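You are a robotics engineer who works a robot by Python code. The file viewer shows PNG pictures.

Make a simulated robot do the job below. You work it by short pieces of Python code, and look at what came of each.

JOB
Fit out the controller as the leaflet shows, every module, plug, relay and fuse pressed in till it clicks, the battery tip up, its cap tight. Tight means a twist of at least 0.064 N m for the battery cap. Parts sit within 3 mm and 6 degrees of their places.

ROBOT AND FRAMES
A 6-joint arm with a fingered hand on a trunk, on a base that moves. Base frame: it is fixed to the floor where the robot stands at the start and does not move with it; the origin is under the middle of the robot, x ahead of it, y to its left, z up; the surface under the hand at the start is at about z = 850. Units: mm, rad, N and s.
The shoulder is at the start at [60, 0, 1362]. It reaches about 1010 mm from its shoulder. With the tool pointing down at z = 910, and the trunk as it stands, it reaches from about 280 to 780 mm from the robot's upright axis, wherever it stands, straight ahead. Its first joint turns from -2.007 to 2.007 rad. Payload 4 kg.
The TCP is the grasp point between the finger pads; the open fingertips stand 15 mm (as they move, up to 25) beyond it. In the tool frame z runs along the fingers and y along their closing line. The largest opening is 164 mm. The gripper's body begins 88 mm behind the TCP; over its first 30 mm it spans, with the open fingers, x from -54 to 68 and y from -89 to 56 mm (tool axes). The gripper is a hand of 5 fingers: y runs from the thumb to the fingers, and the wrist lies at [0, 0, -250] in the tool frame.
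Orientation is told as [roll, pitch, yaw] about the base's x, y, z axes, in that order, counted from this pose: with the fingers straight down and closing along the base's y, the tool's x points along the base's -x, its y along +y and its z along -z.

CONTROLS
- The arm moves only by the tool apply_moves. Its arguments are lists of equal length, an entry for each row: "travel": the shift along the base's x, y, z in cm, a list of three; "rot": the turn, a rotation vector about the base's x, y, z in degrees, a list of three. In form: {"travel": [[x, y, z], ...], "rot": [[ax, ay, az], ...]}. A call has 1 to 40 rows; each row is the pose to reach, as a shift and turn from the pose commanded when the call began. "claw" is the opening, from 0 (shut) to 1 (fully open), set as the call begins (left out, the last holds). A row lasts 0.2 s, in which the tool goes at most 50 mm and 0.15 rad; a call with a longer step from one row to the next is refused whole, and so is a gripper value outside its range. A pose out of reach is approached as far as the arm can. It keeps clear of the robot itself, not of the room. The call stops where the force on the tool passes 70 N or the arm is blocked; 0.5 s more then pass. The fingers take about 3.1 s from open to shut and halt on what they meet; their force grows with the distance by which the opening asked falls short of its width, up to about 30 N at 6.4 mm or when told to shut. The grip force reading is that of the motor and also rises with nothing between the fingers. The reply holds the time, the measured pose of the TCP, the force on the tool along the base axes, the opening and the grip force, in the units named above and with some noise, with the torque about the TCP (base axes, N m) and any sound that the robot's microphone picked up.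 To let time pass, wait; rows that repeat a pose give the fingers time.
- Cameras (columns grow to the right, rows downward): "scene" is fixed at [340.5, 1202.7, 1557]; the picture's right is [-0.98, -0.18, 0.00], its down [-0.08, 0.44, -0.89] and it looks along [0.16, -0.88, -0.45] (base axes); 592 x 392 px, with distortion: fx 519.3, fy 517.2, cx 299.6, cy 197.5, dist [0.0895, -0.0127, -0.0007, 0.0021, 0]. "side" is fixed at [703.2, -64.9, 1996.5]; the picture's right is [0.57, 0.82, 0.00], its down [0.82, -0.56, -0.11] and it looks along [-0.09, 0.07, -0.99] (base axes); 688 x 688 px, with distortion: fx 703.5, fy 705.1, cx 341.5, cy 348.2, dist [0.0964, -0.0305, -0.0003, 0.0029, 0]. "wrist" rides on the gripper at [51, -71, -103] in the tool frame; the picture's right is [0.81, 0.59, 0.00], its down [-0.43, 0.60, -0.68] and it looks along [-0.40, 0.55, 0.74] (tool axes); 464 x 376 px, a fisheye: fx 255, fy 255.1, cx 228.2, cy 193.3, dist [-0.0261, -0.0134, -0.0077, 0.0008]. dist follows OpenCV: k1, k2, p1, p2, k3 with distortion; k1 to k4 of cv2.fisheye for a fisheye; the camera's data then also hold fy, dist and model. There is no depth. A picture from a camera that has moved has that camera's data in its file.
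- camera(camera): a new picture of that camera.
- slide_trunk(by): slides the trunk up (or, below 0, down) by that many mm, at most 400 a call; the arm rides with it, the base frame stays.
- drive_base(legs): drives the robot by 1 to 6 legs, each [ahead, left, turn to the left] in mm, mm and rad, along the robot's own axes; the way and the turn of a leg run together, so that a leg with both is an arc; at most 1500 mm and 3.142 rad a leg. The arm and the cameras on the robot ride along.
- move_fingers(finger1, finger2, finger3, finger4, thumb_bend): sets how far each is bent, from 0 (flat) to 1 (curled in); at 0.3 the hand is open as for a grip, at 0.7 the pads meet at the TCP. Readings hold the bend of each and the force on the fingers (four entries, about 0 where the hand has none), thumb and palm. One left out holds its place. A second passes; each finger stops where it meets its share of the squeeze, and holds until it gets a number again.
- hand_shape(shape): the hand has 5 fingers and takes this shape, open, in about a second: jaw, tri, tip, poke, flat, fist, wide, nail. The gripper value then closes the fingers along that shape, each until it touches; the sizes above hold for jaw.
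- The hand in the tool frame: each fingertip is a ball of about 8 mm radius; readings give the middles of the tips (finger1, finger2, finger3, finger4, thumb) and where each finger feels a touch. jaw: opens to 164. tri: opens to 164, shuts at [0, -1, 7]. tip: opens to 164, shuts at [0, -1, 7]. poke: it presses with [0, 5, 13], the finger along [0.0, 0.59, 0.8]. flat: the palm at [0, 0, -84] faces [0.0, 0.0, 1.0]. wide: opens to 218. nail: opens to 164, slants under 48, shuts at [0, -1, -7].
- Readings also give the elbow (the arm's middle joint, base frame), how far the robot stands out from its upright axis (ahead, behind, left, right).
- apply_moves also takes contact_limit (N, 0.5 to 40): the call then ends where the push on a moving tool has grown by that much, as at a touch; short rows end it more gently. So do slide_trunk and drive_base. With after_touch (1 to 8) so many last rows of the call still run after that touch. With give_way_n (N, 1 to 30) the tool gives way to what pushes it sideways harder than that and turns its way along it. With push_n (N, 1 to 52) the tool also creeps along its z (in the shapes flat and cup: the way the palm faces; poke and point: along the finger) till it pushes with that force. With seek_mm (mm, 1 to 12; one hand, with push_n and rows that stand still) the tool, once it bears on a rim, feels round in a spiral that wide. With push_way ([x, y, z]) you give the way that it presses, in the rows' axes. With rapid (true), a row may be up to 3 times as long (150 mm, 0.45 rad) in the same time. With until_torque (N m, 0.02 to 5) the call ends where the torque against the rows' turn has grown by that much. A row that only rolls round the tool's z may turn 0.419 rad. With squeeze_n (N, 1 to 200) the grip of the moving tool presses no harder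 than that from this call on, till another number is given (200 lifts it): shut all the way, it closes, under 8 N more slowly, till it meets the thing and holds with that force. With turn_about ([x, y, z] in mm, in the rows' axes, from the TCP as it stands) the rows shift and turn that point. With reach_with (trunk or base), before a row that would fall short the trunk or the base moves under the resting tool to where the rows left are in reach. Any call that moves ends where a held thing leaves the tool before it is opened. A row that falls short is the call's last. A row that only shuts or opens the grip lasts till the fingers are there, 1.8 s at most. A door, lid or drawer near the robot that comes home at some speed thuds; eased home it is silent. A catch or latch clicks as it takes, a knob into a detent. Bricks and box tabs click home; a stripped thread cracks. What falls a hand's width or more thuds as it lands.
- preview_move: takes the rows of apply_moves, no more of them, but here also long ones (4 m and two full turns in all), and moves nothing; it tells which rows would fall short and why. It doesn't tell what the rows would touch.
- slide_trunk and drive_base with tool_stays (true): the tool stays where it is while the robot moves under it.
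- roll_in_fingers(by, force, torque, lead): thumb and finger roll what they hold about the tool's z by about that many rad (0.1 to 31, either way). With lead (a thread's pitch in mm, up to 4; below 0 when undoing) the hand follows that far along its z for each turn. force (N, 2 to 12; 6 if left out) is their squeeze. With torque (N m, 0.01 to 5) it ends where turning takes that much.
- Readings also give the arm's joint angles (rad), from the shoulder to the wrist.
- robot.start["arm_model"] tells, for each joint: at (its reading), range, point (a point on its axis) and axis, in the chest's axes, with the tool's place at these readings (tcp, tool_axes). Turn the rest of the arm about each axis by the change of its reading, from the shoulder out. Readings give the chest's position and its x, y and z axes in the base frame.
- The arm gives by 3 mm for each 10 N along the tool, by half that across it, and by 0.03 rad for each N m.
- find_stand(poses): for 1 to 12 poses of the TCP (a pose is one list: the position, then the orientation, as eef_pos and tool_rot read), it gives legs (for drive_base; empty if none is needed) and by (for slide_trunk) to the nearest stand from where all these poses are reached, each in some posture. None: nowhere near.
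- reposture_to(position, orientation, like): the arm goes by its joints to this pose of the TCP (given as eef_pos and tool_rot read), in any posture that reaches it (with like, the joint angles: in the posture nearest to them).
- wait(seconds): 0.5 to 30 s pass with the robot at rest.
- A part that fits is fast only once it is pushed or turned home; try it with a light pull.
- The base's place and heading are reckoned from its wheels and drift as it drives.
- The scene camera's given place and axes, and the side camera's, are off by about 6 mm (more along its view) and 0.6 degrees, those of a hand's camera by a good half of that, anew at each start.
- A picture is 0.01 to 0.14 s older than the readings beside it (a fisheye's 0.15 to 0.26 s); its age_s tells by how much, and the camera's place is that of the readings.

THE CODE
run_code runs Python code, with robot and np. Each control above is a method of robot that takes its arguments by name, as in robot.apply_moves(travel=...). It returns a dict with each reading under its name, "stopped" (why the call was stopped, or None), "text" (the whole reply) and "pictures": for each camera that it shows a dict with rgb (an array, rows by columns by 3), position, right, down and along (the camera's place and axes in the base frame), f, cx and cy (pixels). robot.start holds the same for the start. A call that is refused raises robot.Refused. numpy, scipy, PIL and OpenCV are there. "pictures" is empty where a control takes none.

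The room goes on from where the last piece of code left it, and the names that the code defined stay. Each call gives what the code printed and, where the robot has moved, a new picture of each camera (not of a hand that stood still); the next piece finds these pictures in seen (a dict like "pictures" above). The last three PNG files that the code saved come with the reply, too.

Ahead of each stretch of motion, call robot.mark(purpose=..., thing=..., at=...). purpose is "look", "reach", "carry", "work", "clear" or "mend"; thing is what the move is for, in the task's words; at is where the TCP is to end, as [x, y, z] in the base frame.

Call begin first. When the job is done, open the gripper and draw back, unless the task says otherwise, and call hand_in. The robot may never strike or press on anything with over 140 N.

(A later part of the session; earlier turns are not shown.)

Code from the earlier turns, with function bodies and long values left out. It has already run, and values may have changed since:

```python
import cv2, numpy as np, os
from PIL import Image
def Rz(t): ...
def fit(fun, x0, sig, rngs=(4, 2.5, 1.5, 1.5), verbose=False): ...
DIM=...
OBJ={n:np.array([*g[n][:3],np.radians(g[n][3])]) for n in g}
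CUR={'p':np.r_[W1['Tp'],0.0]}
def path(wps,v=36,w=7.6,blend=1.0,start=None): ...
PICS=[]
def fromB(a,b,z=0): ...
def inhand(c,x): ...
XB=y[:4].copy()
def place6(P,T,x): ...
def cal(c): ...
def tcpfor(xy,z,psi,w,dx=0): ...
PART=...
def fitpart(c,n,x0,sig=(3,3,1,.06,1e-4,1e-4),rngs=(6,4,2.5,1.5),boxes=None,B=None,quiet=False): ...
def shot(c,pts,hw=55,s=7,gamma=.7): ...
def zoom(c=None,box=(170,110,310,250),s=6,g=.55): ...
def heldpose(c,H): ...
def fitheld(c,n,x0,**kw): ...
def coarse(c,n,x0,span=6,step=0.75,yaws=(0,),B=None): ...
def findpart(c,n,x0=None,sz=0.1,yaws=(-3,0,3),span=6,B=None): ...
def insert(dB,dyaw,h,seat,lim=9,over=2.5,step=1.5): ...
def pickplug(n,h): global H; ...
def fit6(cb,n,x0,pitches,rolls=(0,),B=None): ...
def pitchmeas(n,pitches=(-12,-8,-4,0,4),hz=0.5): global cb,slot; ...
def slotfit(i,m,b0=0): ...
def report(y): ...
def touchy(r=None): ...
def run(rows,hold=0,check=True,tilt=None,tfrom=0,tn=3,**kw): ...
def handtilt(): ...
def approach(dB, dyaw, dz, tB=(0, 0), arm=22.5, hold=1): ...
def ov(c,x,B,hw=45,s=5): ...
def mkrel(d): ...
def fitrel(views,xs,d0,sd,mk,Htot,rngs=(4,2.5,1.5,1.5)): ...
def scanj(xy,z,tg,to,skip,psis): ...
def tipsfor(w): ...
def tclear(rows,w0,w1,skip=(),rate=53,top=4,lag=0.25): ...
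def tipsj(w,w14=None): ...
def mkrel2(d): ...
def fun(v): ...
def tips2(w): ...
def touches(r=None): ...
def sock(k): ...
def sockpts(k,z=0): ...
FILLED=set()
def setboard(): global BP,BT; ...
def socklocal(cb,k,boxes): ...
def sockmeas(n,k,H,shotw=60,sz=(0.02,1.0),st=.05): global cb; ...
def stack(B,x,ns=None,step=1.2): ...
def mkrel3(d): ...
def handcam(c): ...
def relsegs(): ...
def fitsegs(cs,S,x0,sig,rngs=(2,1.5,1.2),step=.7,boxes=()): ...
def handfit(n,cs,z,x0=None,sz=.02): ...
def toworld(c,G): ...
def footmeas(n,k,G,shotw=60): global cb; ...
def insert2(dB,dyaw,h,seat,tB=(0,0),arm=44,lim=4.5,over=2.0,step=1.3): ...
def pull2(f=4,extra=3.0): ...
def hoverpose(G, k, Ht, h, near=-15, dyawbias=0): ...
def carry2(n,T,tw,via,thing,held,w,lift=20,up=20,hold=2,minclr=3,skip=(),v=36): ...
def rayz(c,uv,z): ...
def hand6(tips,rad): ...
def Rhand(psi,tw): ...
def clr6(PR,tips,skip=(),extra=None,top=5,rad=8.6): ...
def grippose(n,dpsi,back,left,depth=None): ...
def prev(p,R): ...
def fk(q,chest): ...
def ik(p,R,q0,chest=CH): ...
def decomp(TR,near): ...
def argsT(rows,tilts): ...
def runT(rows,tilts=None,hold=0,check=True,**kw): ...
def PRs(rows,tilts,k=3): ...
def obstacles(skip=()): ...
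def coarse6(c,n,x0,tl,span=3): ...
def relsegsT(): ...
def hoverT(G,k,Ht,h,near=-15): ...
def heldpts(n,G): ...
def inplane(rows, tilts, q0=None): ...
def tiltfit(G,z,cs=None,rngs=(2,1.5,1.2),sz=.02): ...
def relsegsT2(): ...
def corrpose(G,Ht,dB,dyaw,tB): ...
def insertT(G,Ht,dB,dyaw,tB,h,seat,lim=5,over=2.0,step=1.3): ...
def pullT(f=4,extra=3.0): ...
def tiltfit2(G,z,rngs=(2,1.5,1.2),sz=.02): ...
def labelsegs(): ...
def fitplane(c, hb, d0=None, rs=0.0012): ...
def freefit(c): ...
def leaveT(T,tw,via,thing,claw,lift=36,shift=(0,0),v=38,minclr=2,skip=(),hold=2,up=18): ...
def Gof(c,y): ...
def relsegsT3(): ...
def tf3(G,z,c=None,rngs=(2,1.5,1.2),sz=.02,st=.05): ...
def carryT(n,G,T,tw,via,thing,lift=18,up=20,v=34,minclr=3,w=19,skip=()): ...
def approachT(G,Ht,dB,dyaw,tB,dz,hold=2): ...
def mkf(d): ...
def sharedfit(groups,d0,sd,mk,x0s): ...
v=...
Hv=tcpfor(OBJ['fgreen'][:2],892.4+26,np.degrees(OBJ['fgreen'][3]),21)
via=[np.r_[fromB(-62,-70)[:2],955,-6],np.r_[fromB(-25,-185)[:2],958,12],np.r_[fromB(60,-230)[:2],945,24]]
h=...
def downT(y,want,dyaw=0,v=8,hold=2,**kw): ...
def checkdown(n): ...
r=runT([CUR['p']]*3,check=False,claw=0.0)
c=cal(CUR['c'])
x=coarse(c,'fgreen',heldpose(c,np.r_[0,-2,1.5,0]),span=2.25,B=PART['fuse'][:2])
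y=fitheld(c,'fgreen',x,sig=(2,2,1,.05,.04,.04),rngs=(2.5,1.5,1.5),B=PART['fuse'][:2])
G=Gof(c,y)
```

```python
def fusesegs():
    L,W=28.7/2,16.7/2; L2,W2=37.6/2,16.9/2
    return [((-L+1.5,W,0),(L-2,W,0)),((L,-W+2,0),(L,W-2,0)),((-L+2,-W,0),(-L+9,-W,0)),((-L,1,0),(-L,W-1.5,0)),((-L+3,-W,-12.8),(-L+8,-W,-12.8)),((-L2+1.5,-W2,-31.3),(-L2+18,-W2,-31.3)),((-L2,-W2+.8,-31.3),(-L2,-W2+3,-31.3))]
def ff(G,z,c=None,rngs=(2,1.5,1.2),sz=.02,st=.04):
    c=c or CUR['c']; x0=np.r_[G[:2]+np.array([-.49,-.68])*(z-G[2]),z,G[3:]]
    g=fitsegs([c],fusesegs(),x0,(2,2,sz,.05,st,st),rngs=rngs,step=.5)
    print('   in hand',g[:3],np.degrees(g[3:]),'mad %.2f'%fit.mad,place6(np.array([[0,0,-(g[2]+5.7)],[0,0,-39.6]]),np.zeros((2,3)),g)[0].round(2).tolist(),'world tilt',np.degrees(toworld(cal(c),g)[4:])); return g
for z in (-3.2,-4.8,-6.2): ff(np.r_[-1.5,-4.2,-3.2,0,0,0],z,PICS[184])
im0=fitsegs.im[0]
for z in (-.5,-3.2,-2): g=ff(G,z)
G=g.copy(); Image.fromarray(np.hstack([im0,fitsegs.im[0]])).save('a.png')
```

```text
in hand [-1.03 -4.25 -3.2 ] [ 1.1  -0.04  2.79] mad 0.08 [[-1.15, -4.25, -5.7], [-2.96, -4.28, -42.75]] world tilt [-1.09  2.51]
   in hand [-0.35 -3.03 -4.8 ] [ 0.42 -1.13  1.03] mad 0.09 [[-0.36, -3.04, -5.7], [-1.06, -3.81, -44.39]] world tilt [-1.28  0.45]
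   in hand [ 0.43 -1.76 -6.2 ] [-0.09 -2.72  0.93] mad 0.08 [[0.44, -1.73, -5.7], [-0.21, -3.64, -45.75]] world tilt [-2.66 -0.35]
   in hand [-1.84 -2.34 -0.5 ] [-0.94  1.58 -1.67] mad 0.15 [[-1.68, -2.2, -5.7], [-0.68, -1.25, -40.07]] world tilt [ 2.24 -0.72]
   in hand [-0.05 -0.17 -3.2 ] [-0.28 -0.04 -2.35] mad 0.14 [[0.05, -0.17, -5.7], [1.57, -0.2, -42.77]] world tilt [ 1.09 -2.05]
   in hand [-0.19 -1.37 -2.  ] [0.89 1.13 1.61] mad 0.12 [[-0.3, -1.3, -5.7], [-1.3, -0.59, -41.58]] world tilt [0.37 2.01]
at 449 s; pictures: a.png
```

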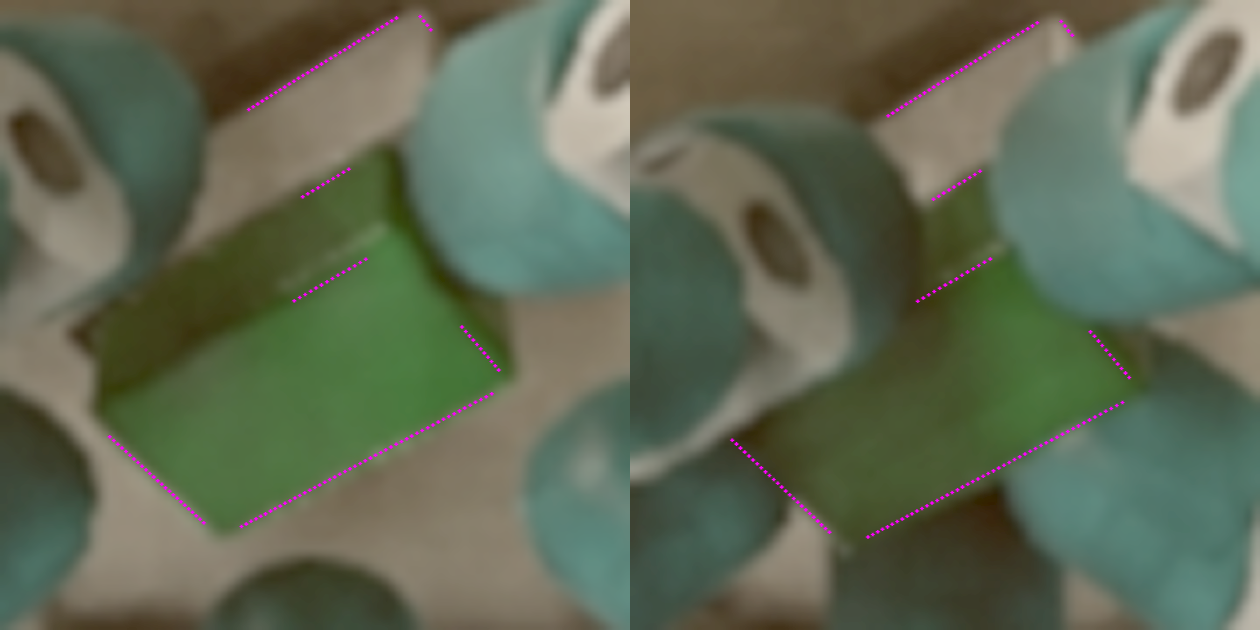

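```python
FB=np.radians([-1.1,1.0])
def ffb(G,z=None,**kw):
    g=G.copy(); g[4:]+=FB; g=ff(g,G[2] if z is None else z,**kw); g[4:]-=FB; return g
G[4:]-=FB; G[3]=np.radians(0.5)
T,tw=hoverT(G,'F1',39.6,6.0)
via=[np.r_[fromB(35,-215)[:2],965,18],np.r_[fromB(-40,-140)[:2],972,-2],np.r_[fromB(-63,-66)[:2],955,-14]]
r=carryT('fgreen',G,T,tw,via,'green fuse to F1',lift=28,up=16,minclr=4,v=32)
if r is not None:
    G=ffb(G); m=footmeas('fgreen','F1',G); Image.fromarray(np.hstack([zoom(CUR['c'],(203,105,263,165),s=10,g=.5),cv2.resize(fitsegs.im[0],(600,600))])).save('b.png')
```

```text
[533.52  50.53 920.03 -15.6 ] [-2.31  0.02] 12 [('v010', (4.9, 'held', 16)), ('board', (6.0, 'held', 33)), ('pgreen', (13.1, 'held', 16)), ('pyel', (13.7, 'f4', 33)), ('out', (16.2, 'f4', 33))]
   q5 [-0.   -0.   -0.   -0.   -0.07  0.    0.    0.02  0.06  0.08  0.1   0.1 ] 
   q6 [ 0.14  0.14  0.11  0.07  0.   -0.06 -0.13 -0.18 -0.21 -0.24 -0.26 -0.26] q4max 2.34
t 452.9 pos [532.5, 49.9, 919.1] rot [ -2.12  -0.4  -15.64] F [0.2, 0.0, -0.2] T [-0.01, 0.01, 0.0] w 21.0 gf 21.9 ff [19.9, 15.9, 16.7, 20.2, 23.8, 0.0] stopped None
   > mean force: [-0.1, 0.13, -0.19]
   > touch: [[15.9, -7.1, 4.5], [7.9, 6.8, 5.1], [-7.8, 7.0, 5.6], [-14.1, -6.2, 5.2], [-0.2, -10.9, 5.4]]
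   > joints allow a turn about the tool's z of: [4.538, -1.396]
   cam-derived [532.83  48.31 920.07 -15.67] tilt [-2.11  0.08] pic 187
   psi -15.68 tilt [-2.11  0.08] q [0.148, 1.133, 0.0, 2.258, 0.141, -0.257, -1.585]
   in hand [-0.42 -1.71 -2.  ] [1.14 0.75 1.55] mad 0.08 [[-0.52, -1.66, -5.7], [-1.5, -1.19, -41.58]] world tilt [-0.97  1.38]
   board fit: cam shift [-0.3   0.43 -1.01] [0.01 0.08 0.22] n 613 mad 0.19
   socket local [-0.13 -0.01] 0.12 mad 0.10 136
      {'foot': array([-0.69, -2.45,  5.03]), 'top': array([-0.6 , -2.3 , 44.63]), 'dyaw': np.float64(0.7734692573228727), 'tB': array([-0.22,  0.14])} 
      touch [ 0.9  -2.    1.5  -1.95 30.   17.8 ]
at 453 s; pictures: scene, wrist, side, a.png, b.png
```

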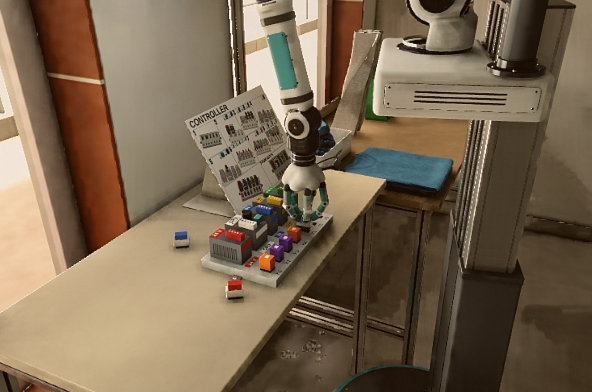

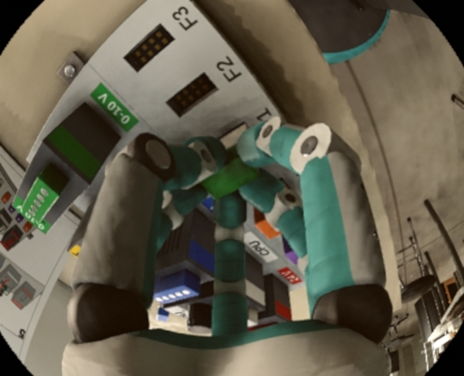

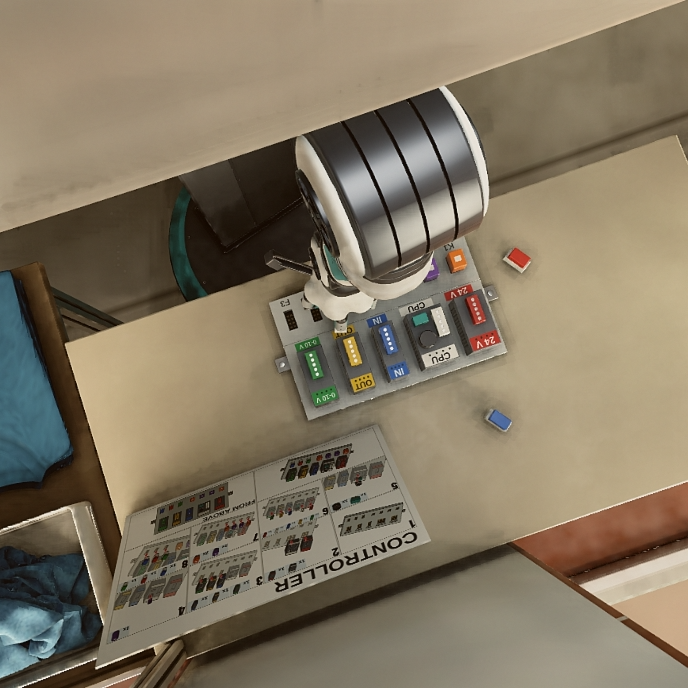

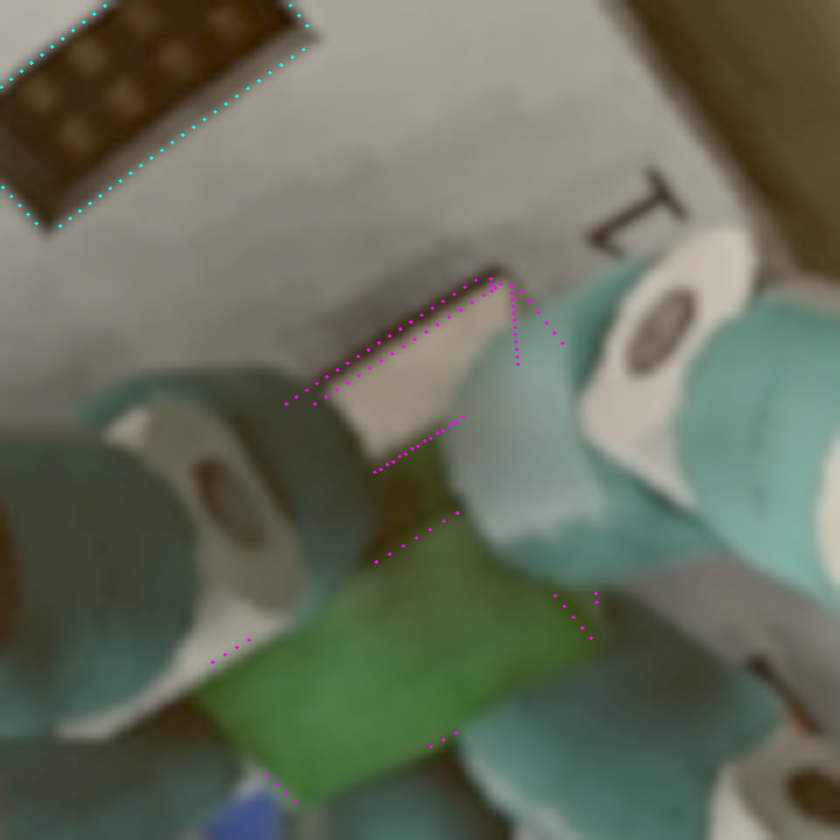

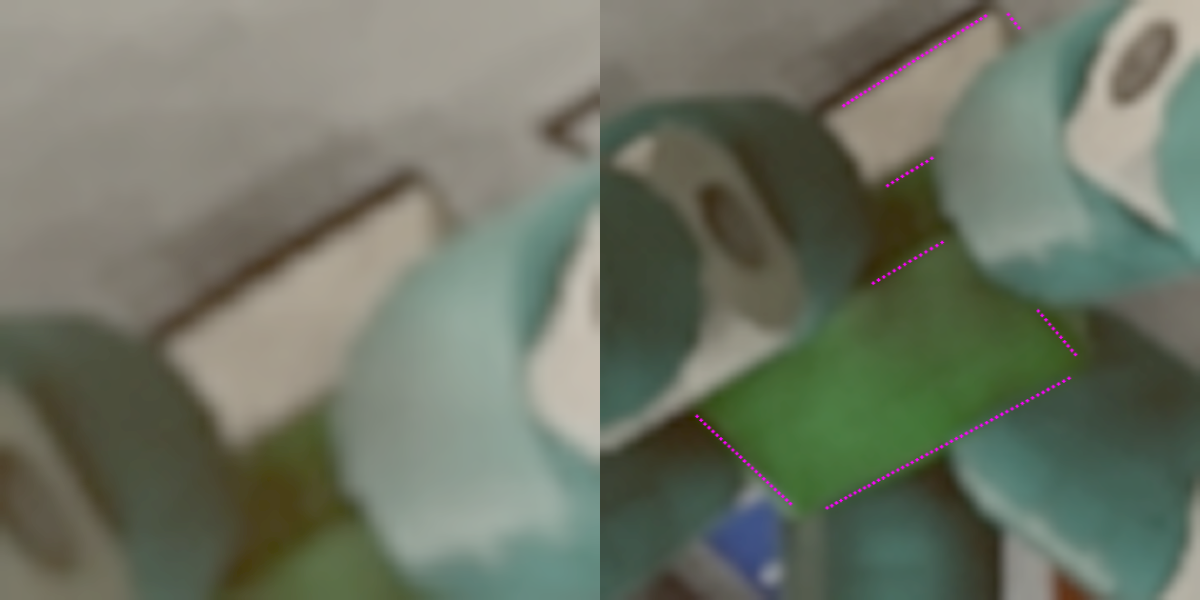

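```python
robot.mark(purpose='work',thing='green fuse into F1',at=[534.,53.,905.])
r=insertT(G,39.6,(0.9,2.8),-0.6,(0.2,0),5.2,8,lim=5)
G=ffb(G); m=footmeas('fgreen','F1',G)
```

```text
t 455.1 pos [533.8, 53.1, 911.0] rot [ -1.95  -0.8  -16.1 ] F [0.2, -2.1, -1.0] T [-0.01, 0.01, 0.0] w 21.4 gf 22.0 ff [19.7, 15.9, 16.7, 21.8, 25.1, 0.0] stopped stopped in row 9: the force on the tool changed by as much as was asked; the commanded pose now lies on the row's line, as far along as the tool got
   > touch: [[16.2, -6.6, 4.5], [9.0, 7.4, 4.3], [-7.9, 6.5, 5.4], [-13.9, -5.6, 5.2], [-0.2, -11.0, 6.1]]
   > joints allow a turn about the tool's z of: [4.538, -1.396]
   > stopped in row 9: the force on the tool changed by as much as was asked; the commanded pose now lies on the row's line, as far along as the tool got
   cam-derived [534.6   53.57 910.28 -16.18] tilt [-2.08 -0.3 ] pic 188
   psi -16.19 tilt [-2.08 -0.3 ] q [0.138, 1.159, 0.0, 2.243, 0.131, -0.272, -1.553]
   sunk 9.8 of 13.2 no sound
   in hand [-0.4  -1.44 -2.  ] [ 0.77 -0.41  0.33] mad 0.09 [[-0.43, -1.47, -5.7], [-0.64, -1.72, -41.59]] world tilt [-2.38  0.14]
   board fit: cam shift [-1.   -1.84  0.51] [-0.03  0.08  0.23] n 643 mad 0.21
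   socket local [-0.13  0.04] 0.11 mad 0.17 178
      {'foot': array([ 0.68,  0.19, -3.23]), 'top': array([-0.32,  1.09, 36.35]), 'dyaw': np.float64(-0.07954128394985105), 'tB': array([-1.3 , -1.44])} 
      touch [ 1.15 -2.02  1.5  -1.95 30.1  17.95]
at 455 s; pictures: scene, wrist, side, a.png
```

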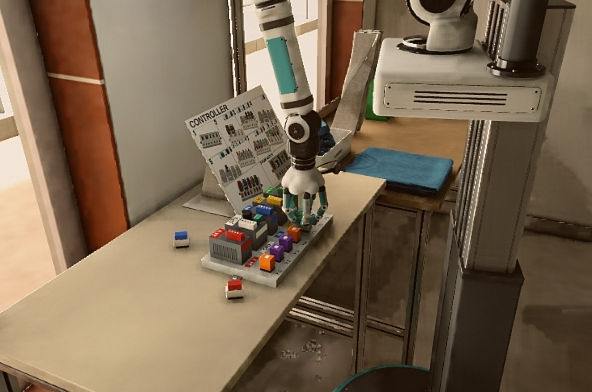

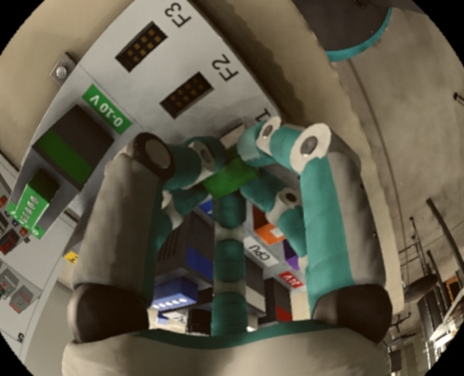

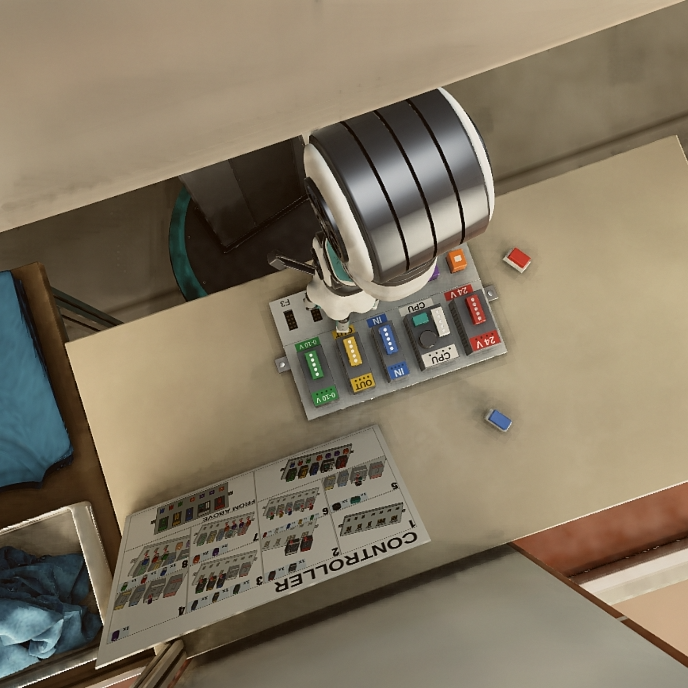

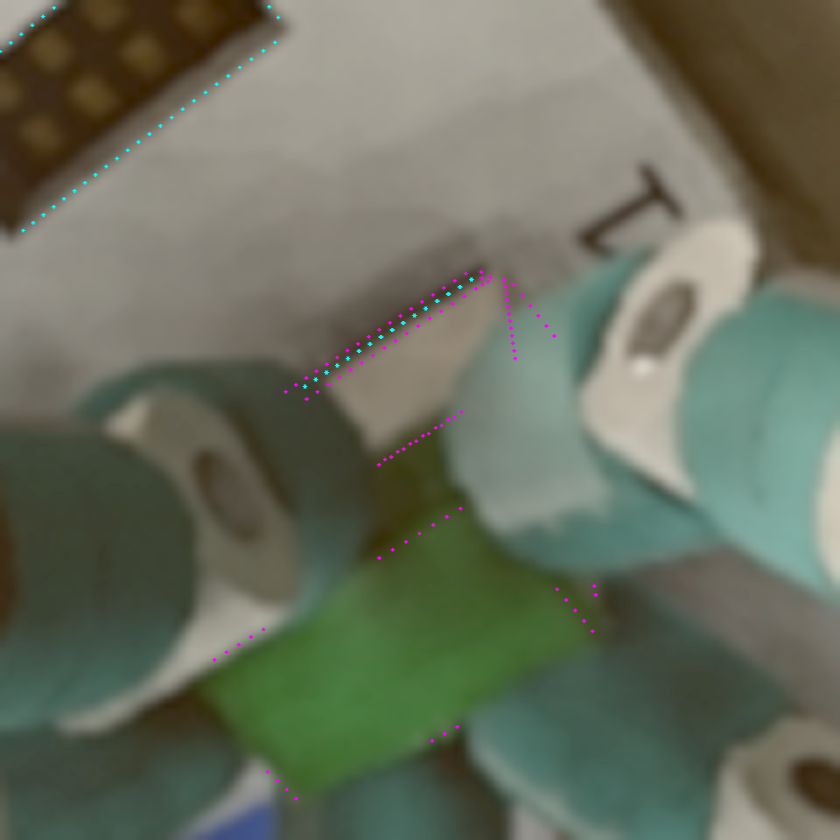

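```python
r=insertT(G,39.6,(0.1,-0.6),0,(0,0),0,4.8,lim=21,over=8,step=1.6)
if 'snap' in r['text']:
    r=pullT()
G=ffb(G,-1.0); m=footmeas('fgreen','F1',G)
```

```text
t 457.5 pos [536.0, 52.5, 903.8] rot [ -1.89  -0.69 -16.1 ] F [-1.0, -1.4, 1.4] T [-0.04, 0.03, 0.0] w 21.9 gf 22.1 ff [20.1, 15.9, 16.5, 20.0, 20.5, 0.0] stopped stopped in row 9: the force on the tool changed by as much as was asked; the commanded pose now lies on the row's line, as far along as the tool got
   > touch: [[15.9, -6.3, 5.1], [6.7, 7.2, 4.5], [-5.7, 7.1, 5.0], [-13.7, -4.6, 5.2], [-0.7, -11.2, 5.0]]
   > joints allow a turn about the tool's z of: [4.538, -1.396]
   > heard: snap
   > stopped in row 9: the force on the tool changed by as much as was asked; the commanded pose now lies on the row's line, as far along as the tool got
   cam-derived [533.39  52.82 903.78 -16.1 ] tilt [-2.05 -0.11] pic 189
   psi -16.11 tilt [-2.05 -0.11] q [0.14, 1.178, 0.0, 2.227, 0.129, -0.274, -1.553]
   sunk 6.5 of 4.8 SNAP
t 458.7 pos [536.0, 52.6, 903.9] rot [ -1.95  -0.86 -16.04] F [0.4, -0.7, -1.8] T [-0.04, 0.01, 0.02] w 21.9 gf 21.9 ff [20.1, 16.0, 16.4, 20.3, 20.8, 0.0] stopped stopped in row 3: the force on the tool changed by as much as was asked; the commanded pose now lies on the row's line, as far along as the tool got
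   > touch: [[16.4, -6.2, 5.9], [6.8, 6.9, 5.5], [-6.5, 7.1, 4.4], [-14.0, -5.5, 4.3], [0.2, -11.3, 4.9]]
   > joints allow a turn about the tool's z of: [4.538, -1.396]
   > stopped in row 3: the force on the tool changed by as much as was asked; the commanded pose now lies on the row's line, as far along as the tool got
   cam-derived [533.41  52.83 903.9  -16.08] tilt [-2.05 -0.13] pic 190
   psi -16.10 tilt [-2.05 -0.13] q [0.14, 1.178, 0.0, 2.227, 0.129, -0.276, -1.553]
   rose 0.11 Fz -1.8
   in hand [-1.35 -3.12 -1.  ] [ 0.27  3.2  -2.02] mad 0.16 [[-1.19, -2.86, -5.69], [0.04, -0.91, -40.51]] world tilt [ 0.47 -2.96]
   board fit: cam shift [ 0.69 -1.79  0.85] [ 0.   -0.01  0.16] n 601 mad 0.20
   socket local [-0.18  0.01] 0.13 mad 0.16 136
      {'foot': array([ 1.99,  0.56, -8.13]), 'top': array([-0.61, -1.04, 31.36]), 'dyaw': np.float64(-0.48766307426642186), 'tB': array([ 2.32, -3.76])} 
      touch [ 1.2  -2.15  1.65 -2.33 30.4  18.3 ]
at 459 s; pictures: scene, wrist, side, a.png
```

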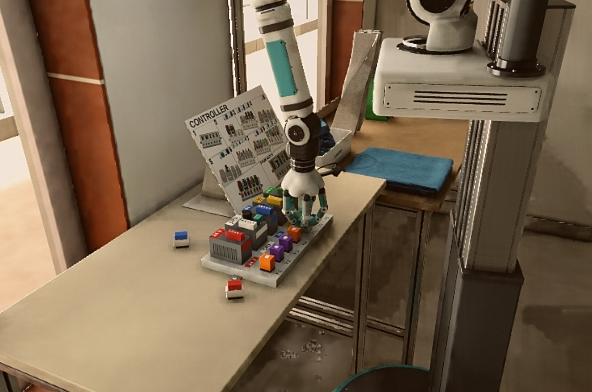

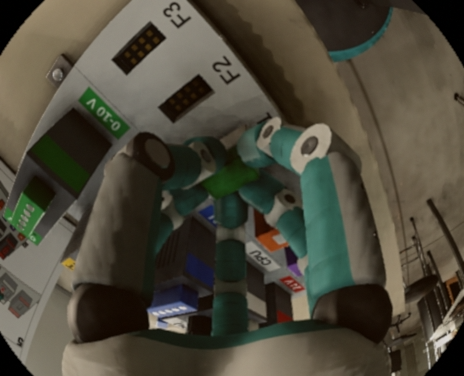

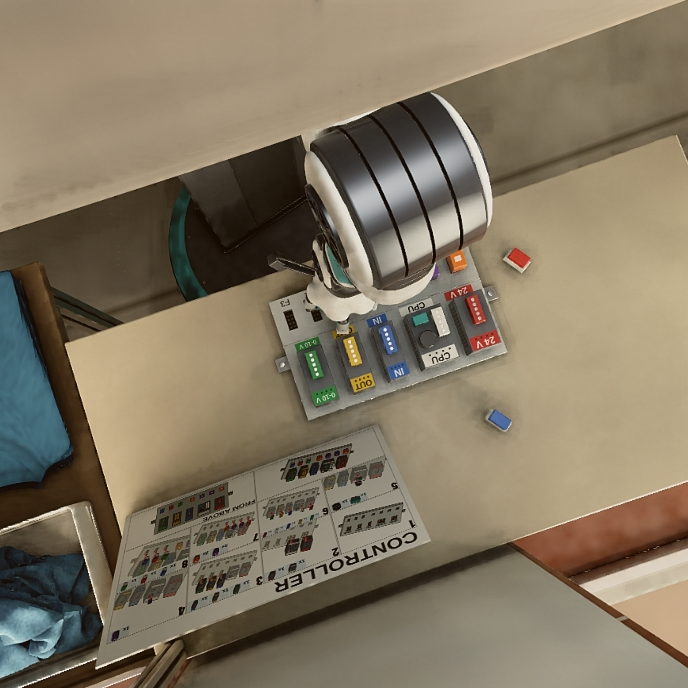

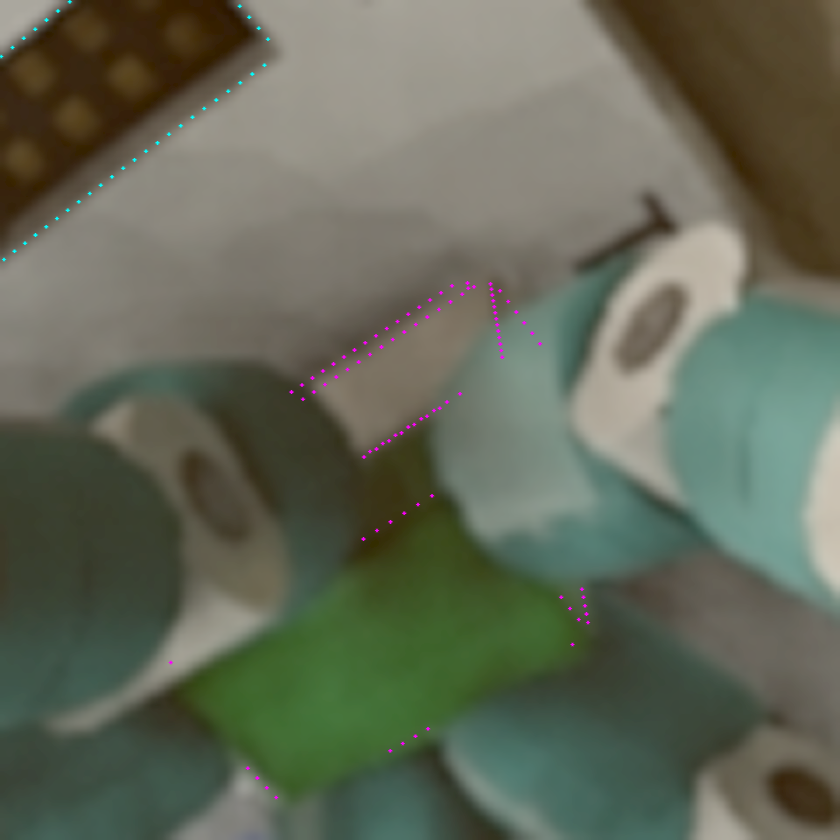

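```python
OBJ['fgreen']=np.r_[sock('F1')+[0,0,31.5],XB[3]]; FILLED.add('F1'); setboard(); DIM['fgreen']=(29.5,17.5,31.5)
Hv=tcpfor(OBJ['fred'][:2],892.4+25,np.degrees(OBJ['fred'][3]),21)
via=[np.r_[fromB(-64,-20)[:2],952,-12],np.r_[fromB(-62,150)[:2],955,8],np.r_[fromB(-40,224)[:2],945,17]]
r=leaveT(Hv,np.zeros(2),via,'red fuse for F2',37,lift=30,shift=(-0.5,-1.0),up=14,v=36)
if r is not None:
    c=cal(CUR['c']); y=findpart(c,'fred',span=5,yaws=(-3,0,3),B=PART['fuse'][:2]); h=inhand(c,y)
    Image.fromarray(shot(c,[fitpart.pts],hw=60,s=7)).save('a.png')
```

```text
14 [('fgreen', (6.7, 'f4', 0)), ('or2', (11.0, 'f2', 0)), ('pyel', (12.7, 'f4', 0)), ('out', (13.9, 'f4', 0)), ('fred', (14.1, 'f1', 32))]
   q5 [ 0.1   0.1   0.1   0.08  0.05  0.02 -0.   -0.   -0.01  0.09  0.01  0.    0.    0.  ] 
   q6 [-0.28 -0.28 -0.27 -0.25 -0.21 -0.18 -0.14 -0.09 -0.05  0.01  0.06  0.12  0.14  0.14]
t 462.9 pos [636.9, 326.3, 917.1] rot [-0.23 -0.17 18.91] F [-0.6, 0.1, 0.1] T [0.01, -0.03, 0.0] w 37.6 gf 0.0 ff [0.1, 0.0, 0.0, 0.0, 0.0, 0.0] stopped None
   > mean force: [0.5, 0.14, -0.42]
   > joints allow a turn about the tool's z of: [4.363, -1.745]
   cam-derived [636.8  323.96 917.23  18.89] tilt [ 0.07 -0.28] pic 191
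   psi 18.89 tilt [ 0.07 -0.28] q [-0.543, 1.155, 0.0, 1.843, -0.024, 0.138, -1.333]
   fred [638.13 324.74 889.9 ] [19.38 -0.   -0.  ] mad 0.16 116 | hand [-1.38  0.32 27.34  0.49] | board [-32.29 234.94  17.41]
at 463 s; pictures: scene, wrist, side, a.png
```

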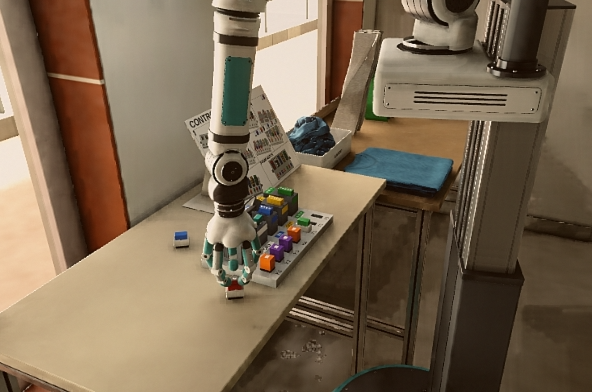

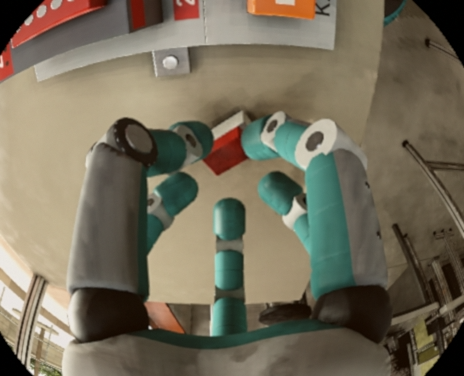

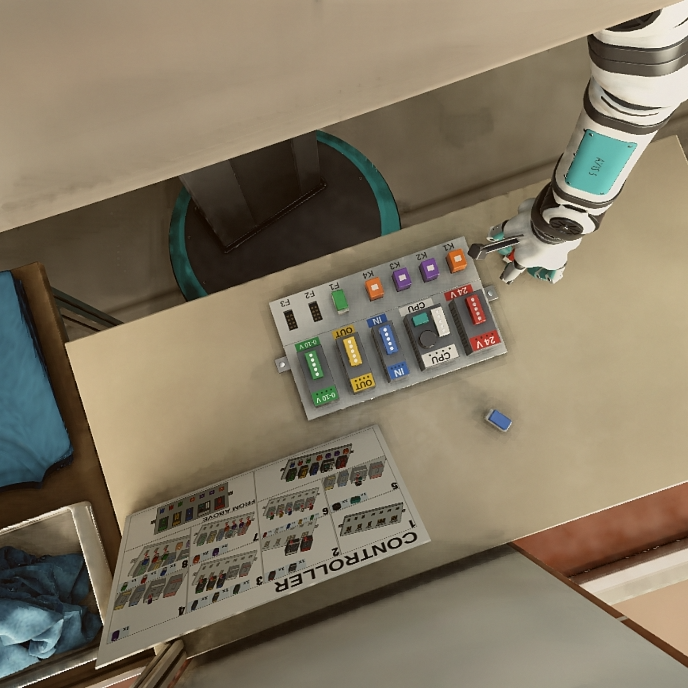

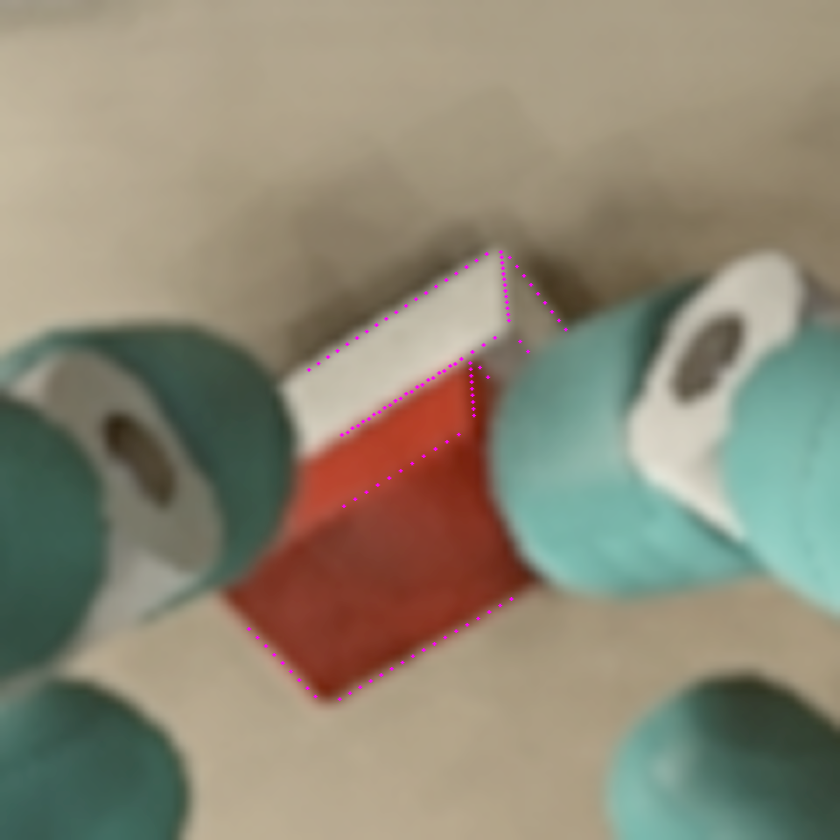

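```python
OBJ['fred']=y[:4].copy()
r=downT(y,[0.2,-2.1,2.5],dyaw=h[3]*0.8,hold=2)
c=cal(CUR['c']); y=findpart(c,'fred',span=3,yaws=(0,),B=PART['fuse'][:2]); h=inhand(c,y); im0=shot(c,[fitpart.pts],hw=45,s=7,gamma=.55)
gpre=ff(Gof(c,y),-h[2])
if abs(h[0])<1.6 and abs(h[1]+2.1)<1.8 and 1<h[2]<4.2:
    r=runT([CUR['p']]*3,check=False,claw=0.0); print(r['fingertips'],touches())
    G=ffb(np.r_[-0.2,-1.6,-1.5,0,np.radians([2.0,0.4])],rngs=(2.5,1.5,1.2))
Image.fromarray(np.hstack([im0,fitsegs.im[0]])).save('a.png')
```

```text
t 464.3 pos [637.9, 330.1, 893.0] rot [-0.23 -0.23 19.42] F [0.1, -0.5, -0.5] T [0.02, -0.03, -0.01] w 37.6 gf 0.1 ff [0.0, 0.1, 0.0, 0.0, 0.0, 0.1] stopped None
   > mean force: [-0.04, 0.09, -0.34]
   > joints allow a turn about the tool's z of: [4.363, -1.745]
   cam-derived [635.34 329.35 895.02  19.38] tilt [-0.11 -0.2 ] pic 192
   psi 19.37 tilt [-0.11 -0.2 ] q [-0.552, 1.222, 0.0, 1.785, -0.03, 0.129, -1.33]
   fred [636.34 325.76 889.9 ] [19.78 -0.   -0.  ] mad 0.16 106 | hand [ 0.25 -3.71  5.13  0.41] | board [-34.28 235.46  17.41]
   in hand [-0.1  -3.57 -5.13] [ 0.06 -0.58  1.37] mad 0.08 [[-0.11, -3.58, -5.7], [-1.04, -3.97, -44.72]] world tilt [-1.11  0.9 ]
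at 464 s; pictures: scene, wrist, side, a.png
```

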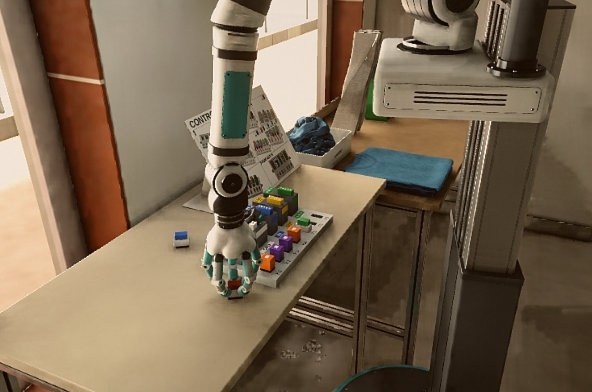

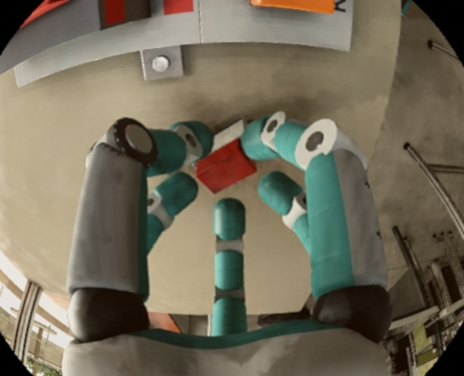

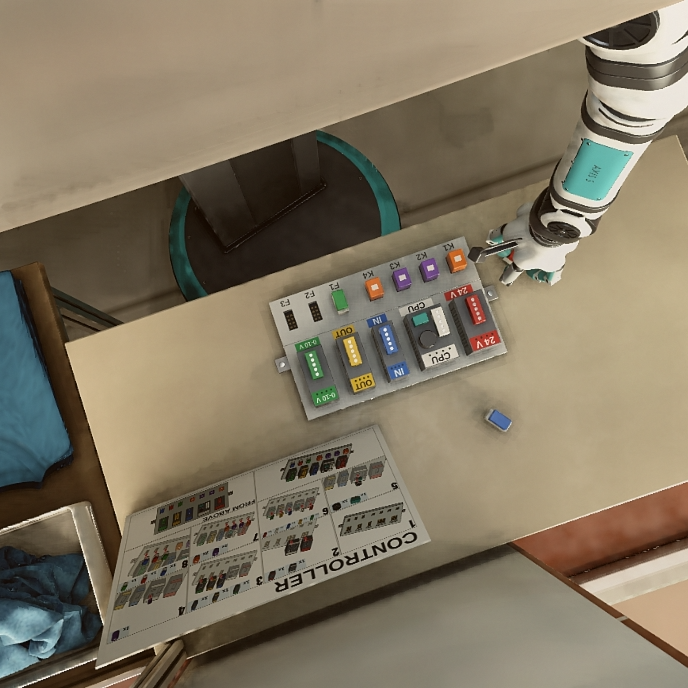

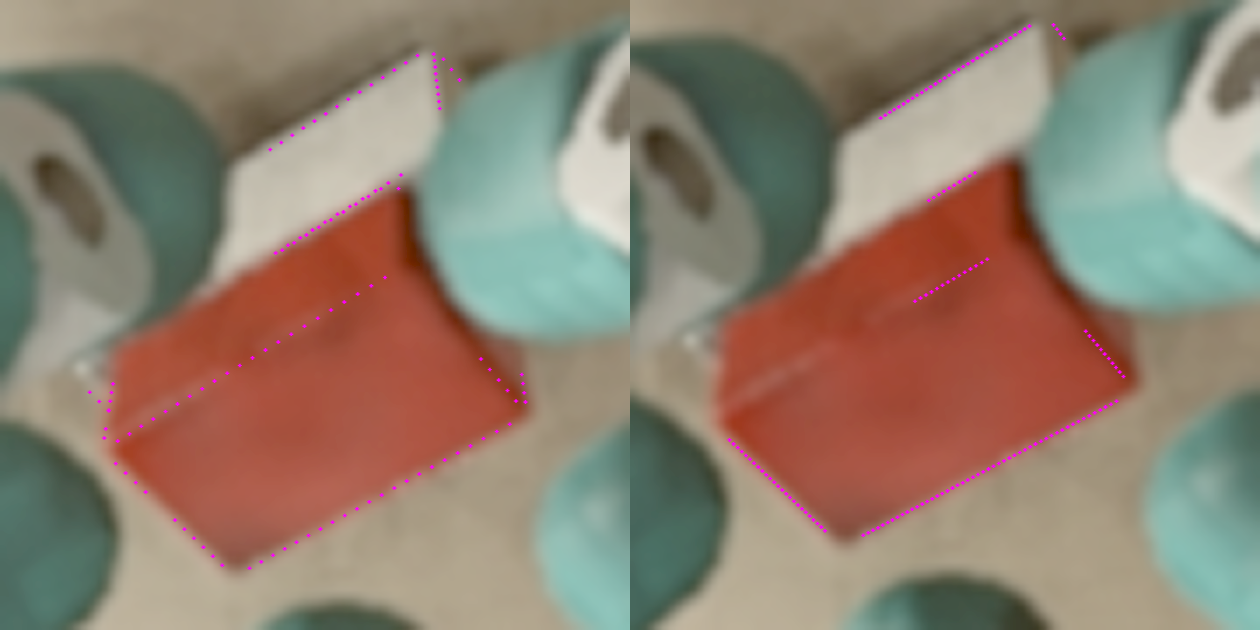

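```python
r=runT([CUR['p']+np.r_[c['TR']@np.array([0.5,-1.9,1.6]),0]],check=False)
r=runT([CUR['p']]*3,check=False,claw=0.0); print(r['fingertips'],touches())
c=cal(CUR['c']); x=coarse(c,'fred',heldpose(c,np.r_[0,-2,1.5,0]),span=3,B=PART['fuse'][:2]); g=Gof(c,x); g[4:]=np.radians([2,0.4]); G=ffb(g,rngs=(2.5,1.5,1.2))
Image.fromarray(np.hstack([fitsegs.im[0],cv2.resize(zoom(CUR['c'],(183,110,273,200),s=7,g=.5),(630,630))])).save('a.png')
```

```text
t 464.8 pos [637.2, 327.3, 892.3] rot [-0.23 -0.23 19.42] F [0.8, -0.2, 0.3] T [-0.03, -0.01, -0.04] w 37.6 gf 0.0 ff [0.0, 0.0, 0.1, 0.1, 0.0, 0.1] stopped None
   > joints allow a turn about the tool's z of: [4.363, -1.745]
   cam-derived [636.66 327.12 891.6   19.35] tilt [-0.07 -0.24] pic 193
   psi 19.35 tilt [-0.07 -0.24] q [-0.546, 1.227, 0.0, 1.784, -0.028, 0.126, -1.335]
t 467.0 pos [637.2, 327.4, 892.4] rot [-0.23 -0.23 19.42] F [-0.1, 0.0, -0.2] T [0.0, -0.04, 0.03] w 20.8 gf 21.8 ff [17.6, 17.6, 14.6, 18.6, 22.1, 0.0] stopped None
   > mean force: [-0.11, 0.02, 0.32]
   > touch: [[14.2, -6.3, 4.9], [6.3, 8.0, 6.2], [-8.1, 7.7, 5.2], [-15.2, -5.6, 5.8], [0.3, -9.8, 6.2]]
   > joints allow a turn about the tool's z of: [4.363, -1.745]
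   cam-derived [636.67 327.3  891.6   19.35] tilt [-0.08 -0.25] pic 194
   psi 19.35 tilt [-0.08 -0.25] q [-0.546, 1.227, 0.0, 1.784, -0.03, 0.126, -1.333]
[[19.3, -6.1, 5.0], [6.5, 13.3, 6.0], [-8.3, 12.6, 5.5], [-19.7, -5.7, 5.0], [0.5, -14.9, 6.3]] [-0.5  -0.98 -0.2  -0.98 29.4  17.65]
   in hand [ 0.56 -0.68 -1.5 ] [-2.98 -0.4  -5.07] mad 0.12 [[0.93, -0.71, -5.68], [4.06, -0.95, -40.94]] world tilt [ 1.23 -5.16]
at 467 s; pictures: scene, wrist, side, a.png
```

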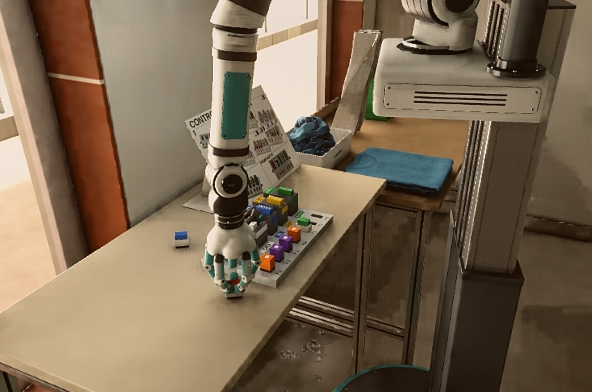

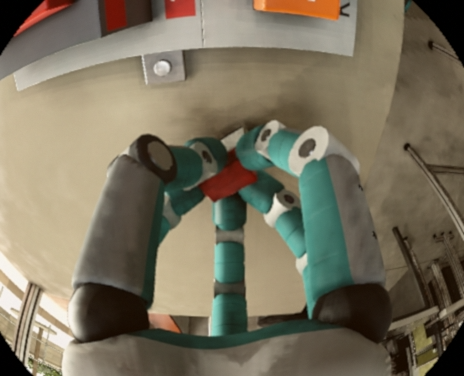

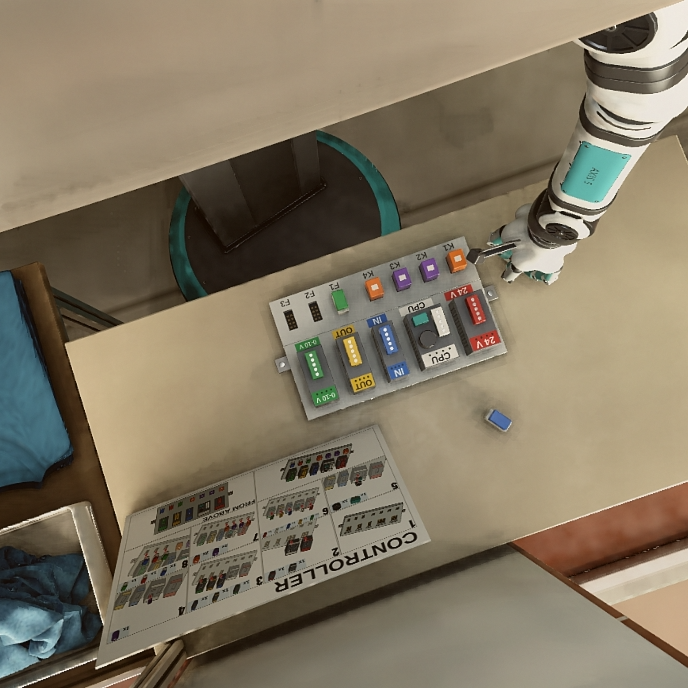

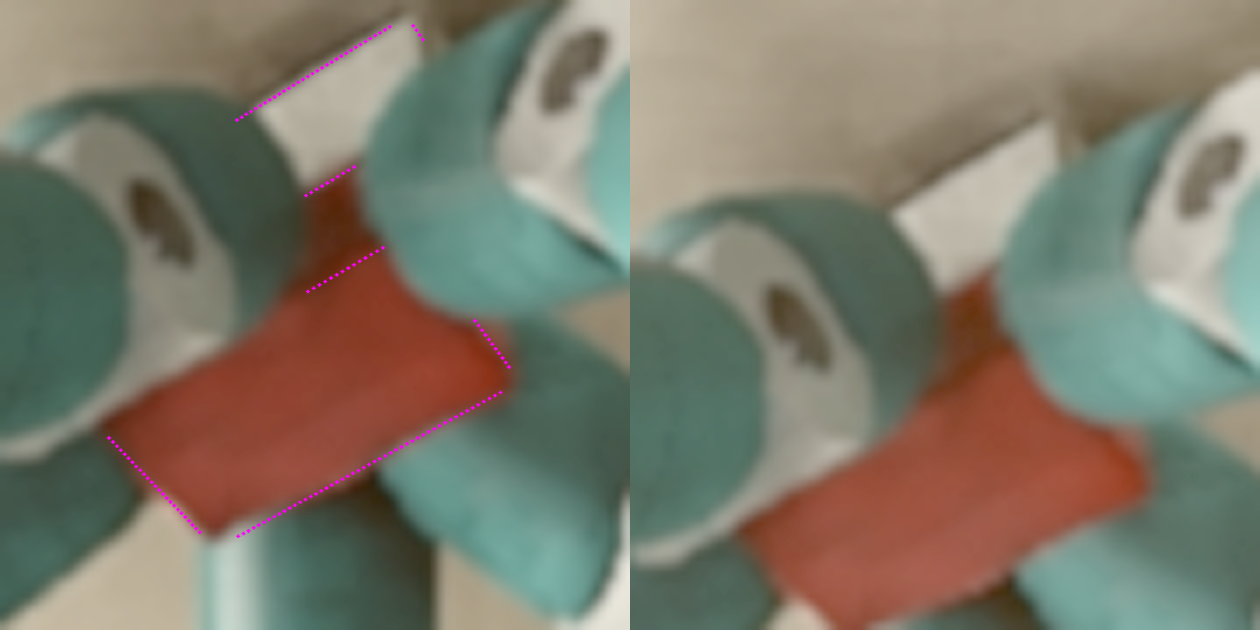

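```python
def fusesegs():
    L,W=28.7/2,16.7/2; L2,W2=37.6/2,16.9/2
    return [((-L+1.5,W,0),(L-2,W,0)),((L,-W+2,0),(L,W-2,0)),((-L+2,-W,0),(-L+9,-W,0)),((-L,1,0),(-L,W-1.5,0)),((-L+3,-W,-12.8),(-L+8,-W,-12.8)),((-L2+1.5,-W2,-31.3),(-L2+16,-W2,-31.3)),((-L2,-W2,-30),(-L2,-W2,-24.5))]
ff(np.r_[0.4,-4.0,-4.3,0,0,0],-4.3,PICS[192]); im0=fitsegs.im[0]
ff(np.r_[-0.4,-3.0,-4.8,0,0,0],-4.8,PICS[184])
ff(np.r_[-0.4,-1.7,-2,0,np.radians([.7,1])],-2,PICS[187]); ff(np.r_[-0.4,-1.7,-2,0,np.radians([.7,1])],-2,PICS[186])
for z in (-2.5,-.7,-1.6): g=ff(np.r_[0.9,-1.2,-1.5,np.radians([0,0.8,-0.5])],z)
Image.fromarray(np.hstack([im0,fitsegs.im[0]])).save('a.png')
```

```text
in hand [-1.26 -4.18 -4.3 ] [-2.44 -0.35 -3.21] mad 0.11 [[-1.18, -4.18, -5.7], [0.96, -4.42, -43.84]] world tilt [ 0.62 -3.34]
   in hand [-0.19 -3.04 -4.8 ] [ 0.6  -1.2   2.41] mad 0.12 [[-0.23, -3.06, -5.7], [-1.86, -3.87, -44.35]] world tilt [-1.97  1.66]
   in hand [-1.16 -1.72 -2.  ] [-0.66  0.72 -2.23] mad 0.08 [[-1.01, -1.67, -5.7], [0.39, -1.22, -41.57]] world tilt [-2.02 -2.26]
   in hand [-0.28 -1.92 -2.  ] [-1.14  1.31  3.09] mad 0.12 [[-0.48, -1.83, -5.69], [-2.42, -1.01, -41.53]] world tilt [-0.13  3.42]
   in hand [ 2.17 -0.05 -2.5 ] [-0.24 -0.51  0.36] mad 0.14 [[2.15, -0.08, -5.7], [1.92, -0.41, -42.1]] world tilt [-0.68 -0.08]
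   in hand [ 0.2  -1.35 -0.7 ] [-2.37  0.31 -4.07] mad 0.13 [[0.56, -1.32, -5.69], [3.02, -1.14, -40.2]] world tilt [ 1.56 -3.99]
   in hand [ 0.81 -0.68 -1.6 ] [-2.41 -0.29 -3.42] mad 0.14 [[1.06, -0.7, -5.69], [3.17, -0.88, -41.13]] world tilt [ 0.78 -3.57]
at 467 s; pictures: a.png
```

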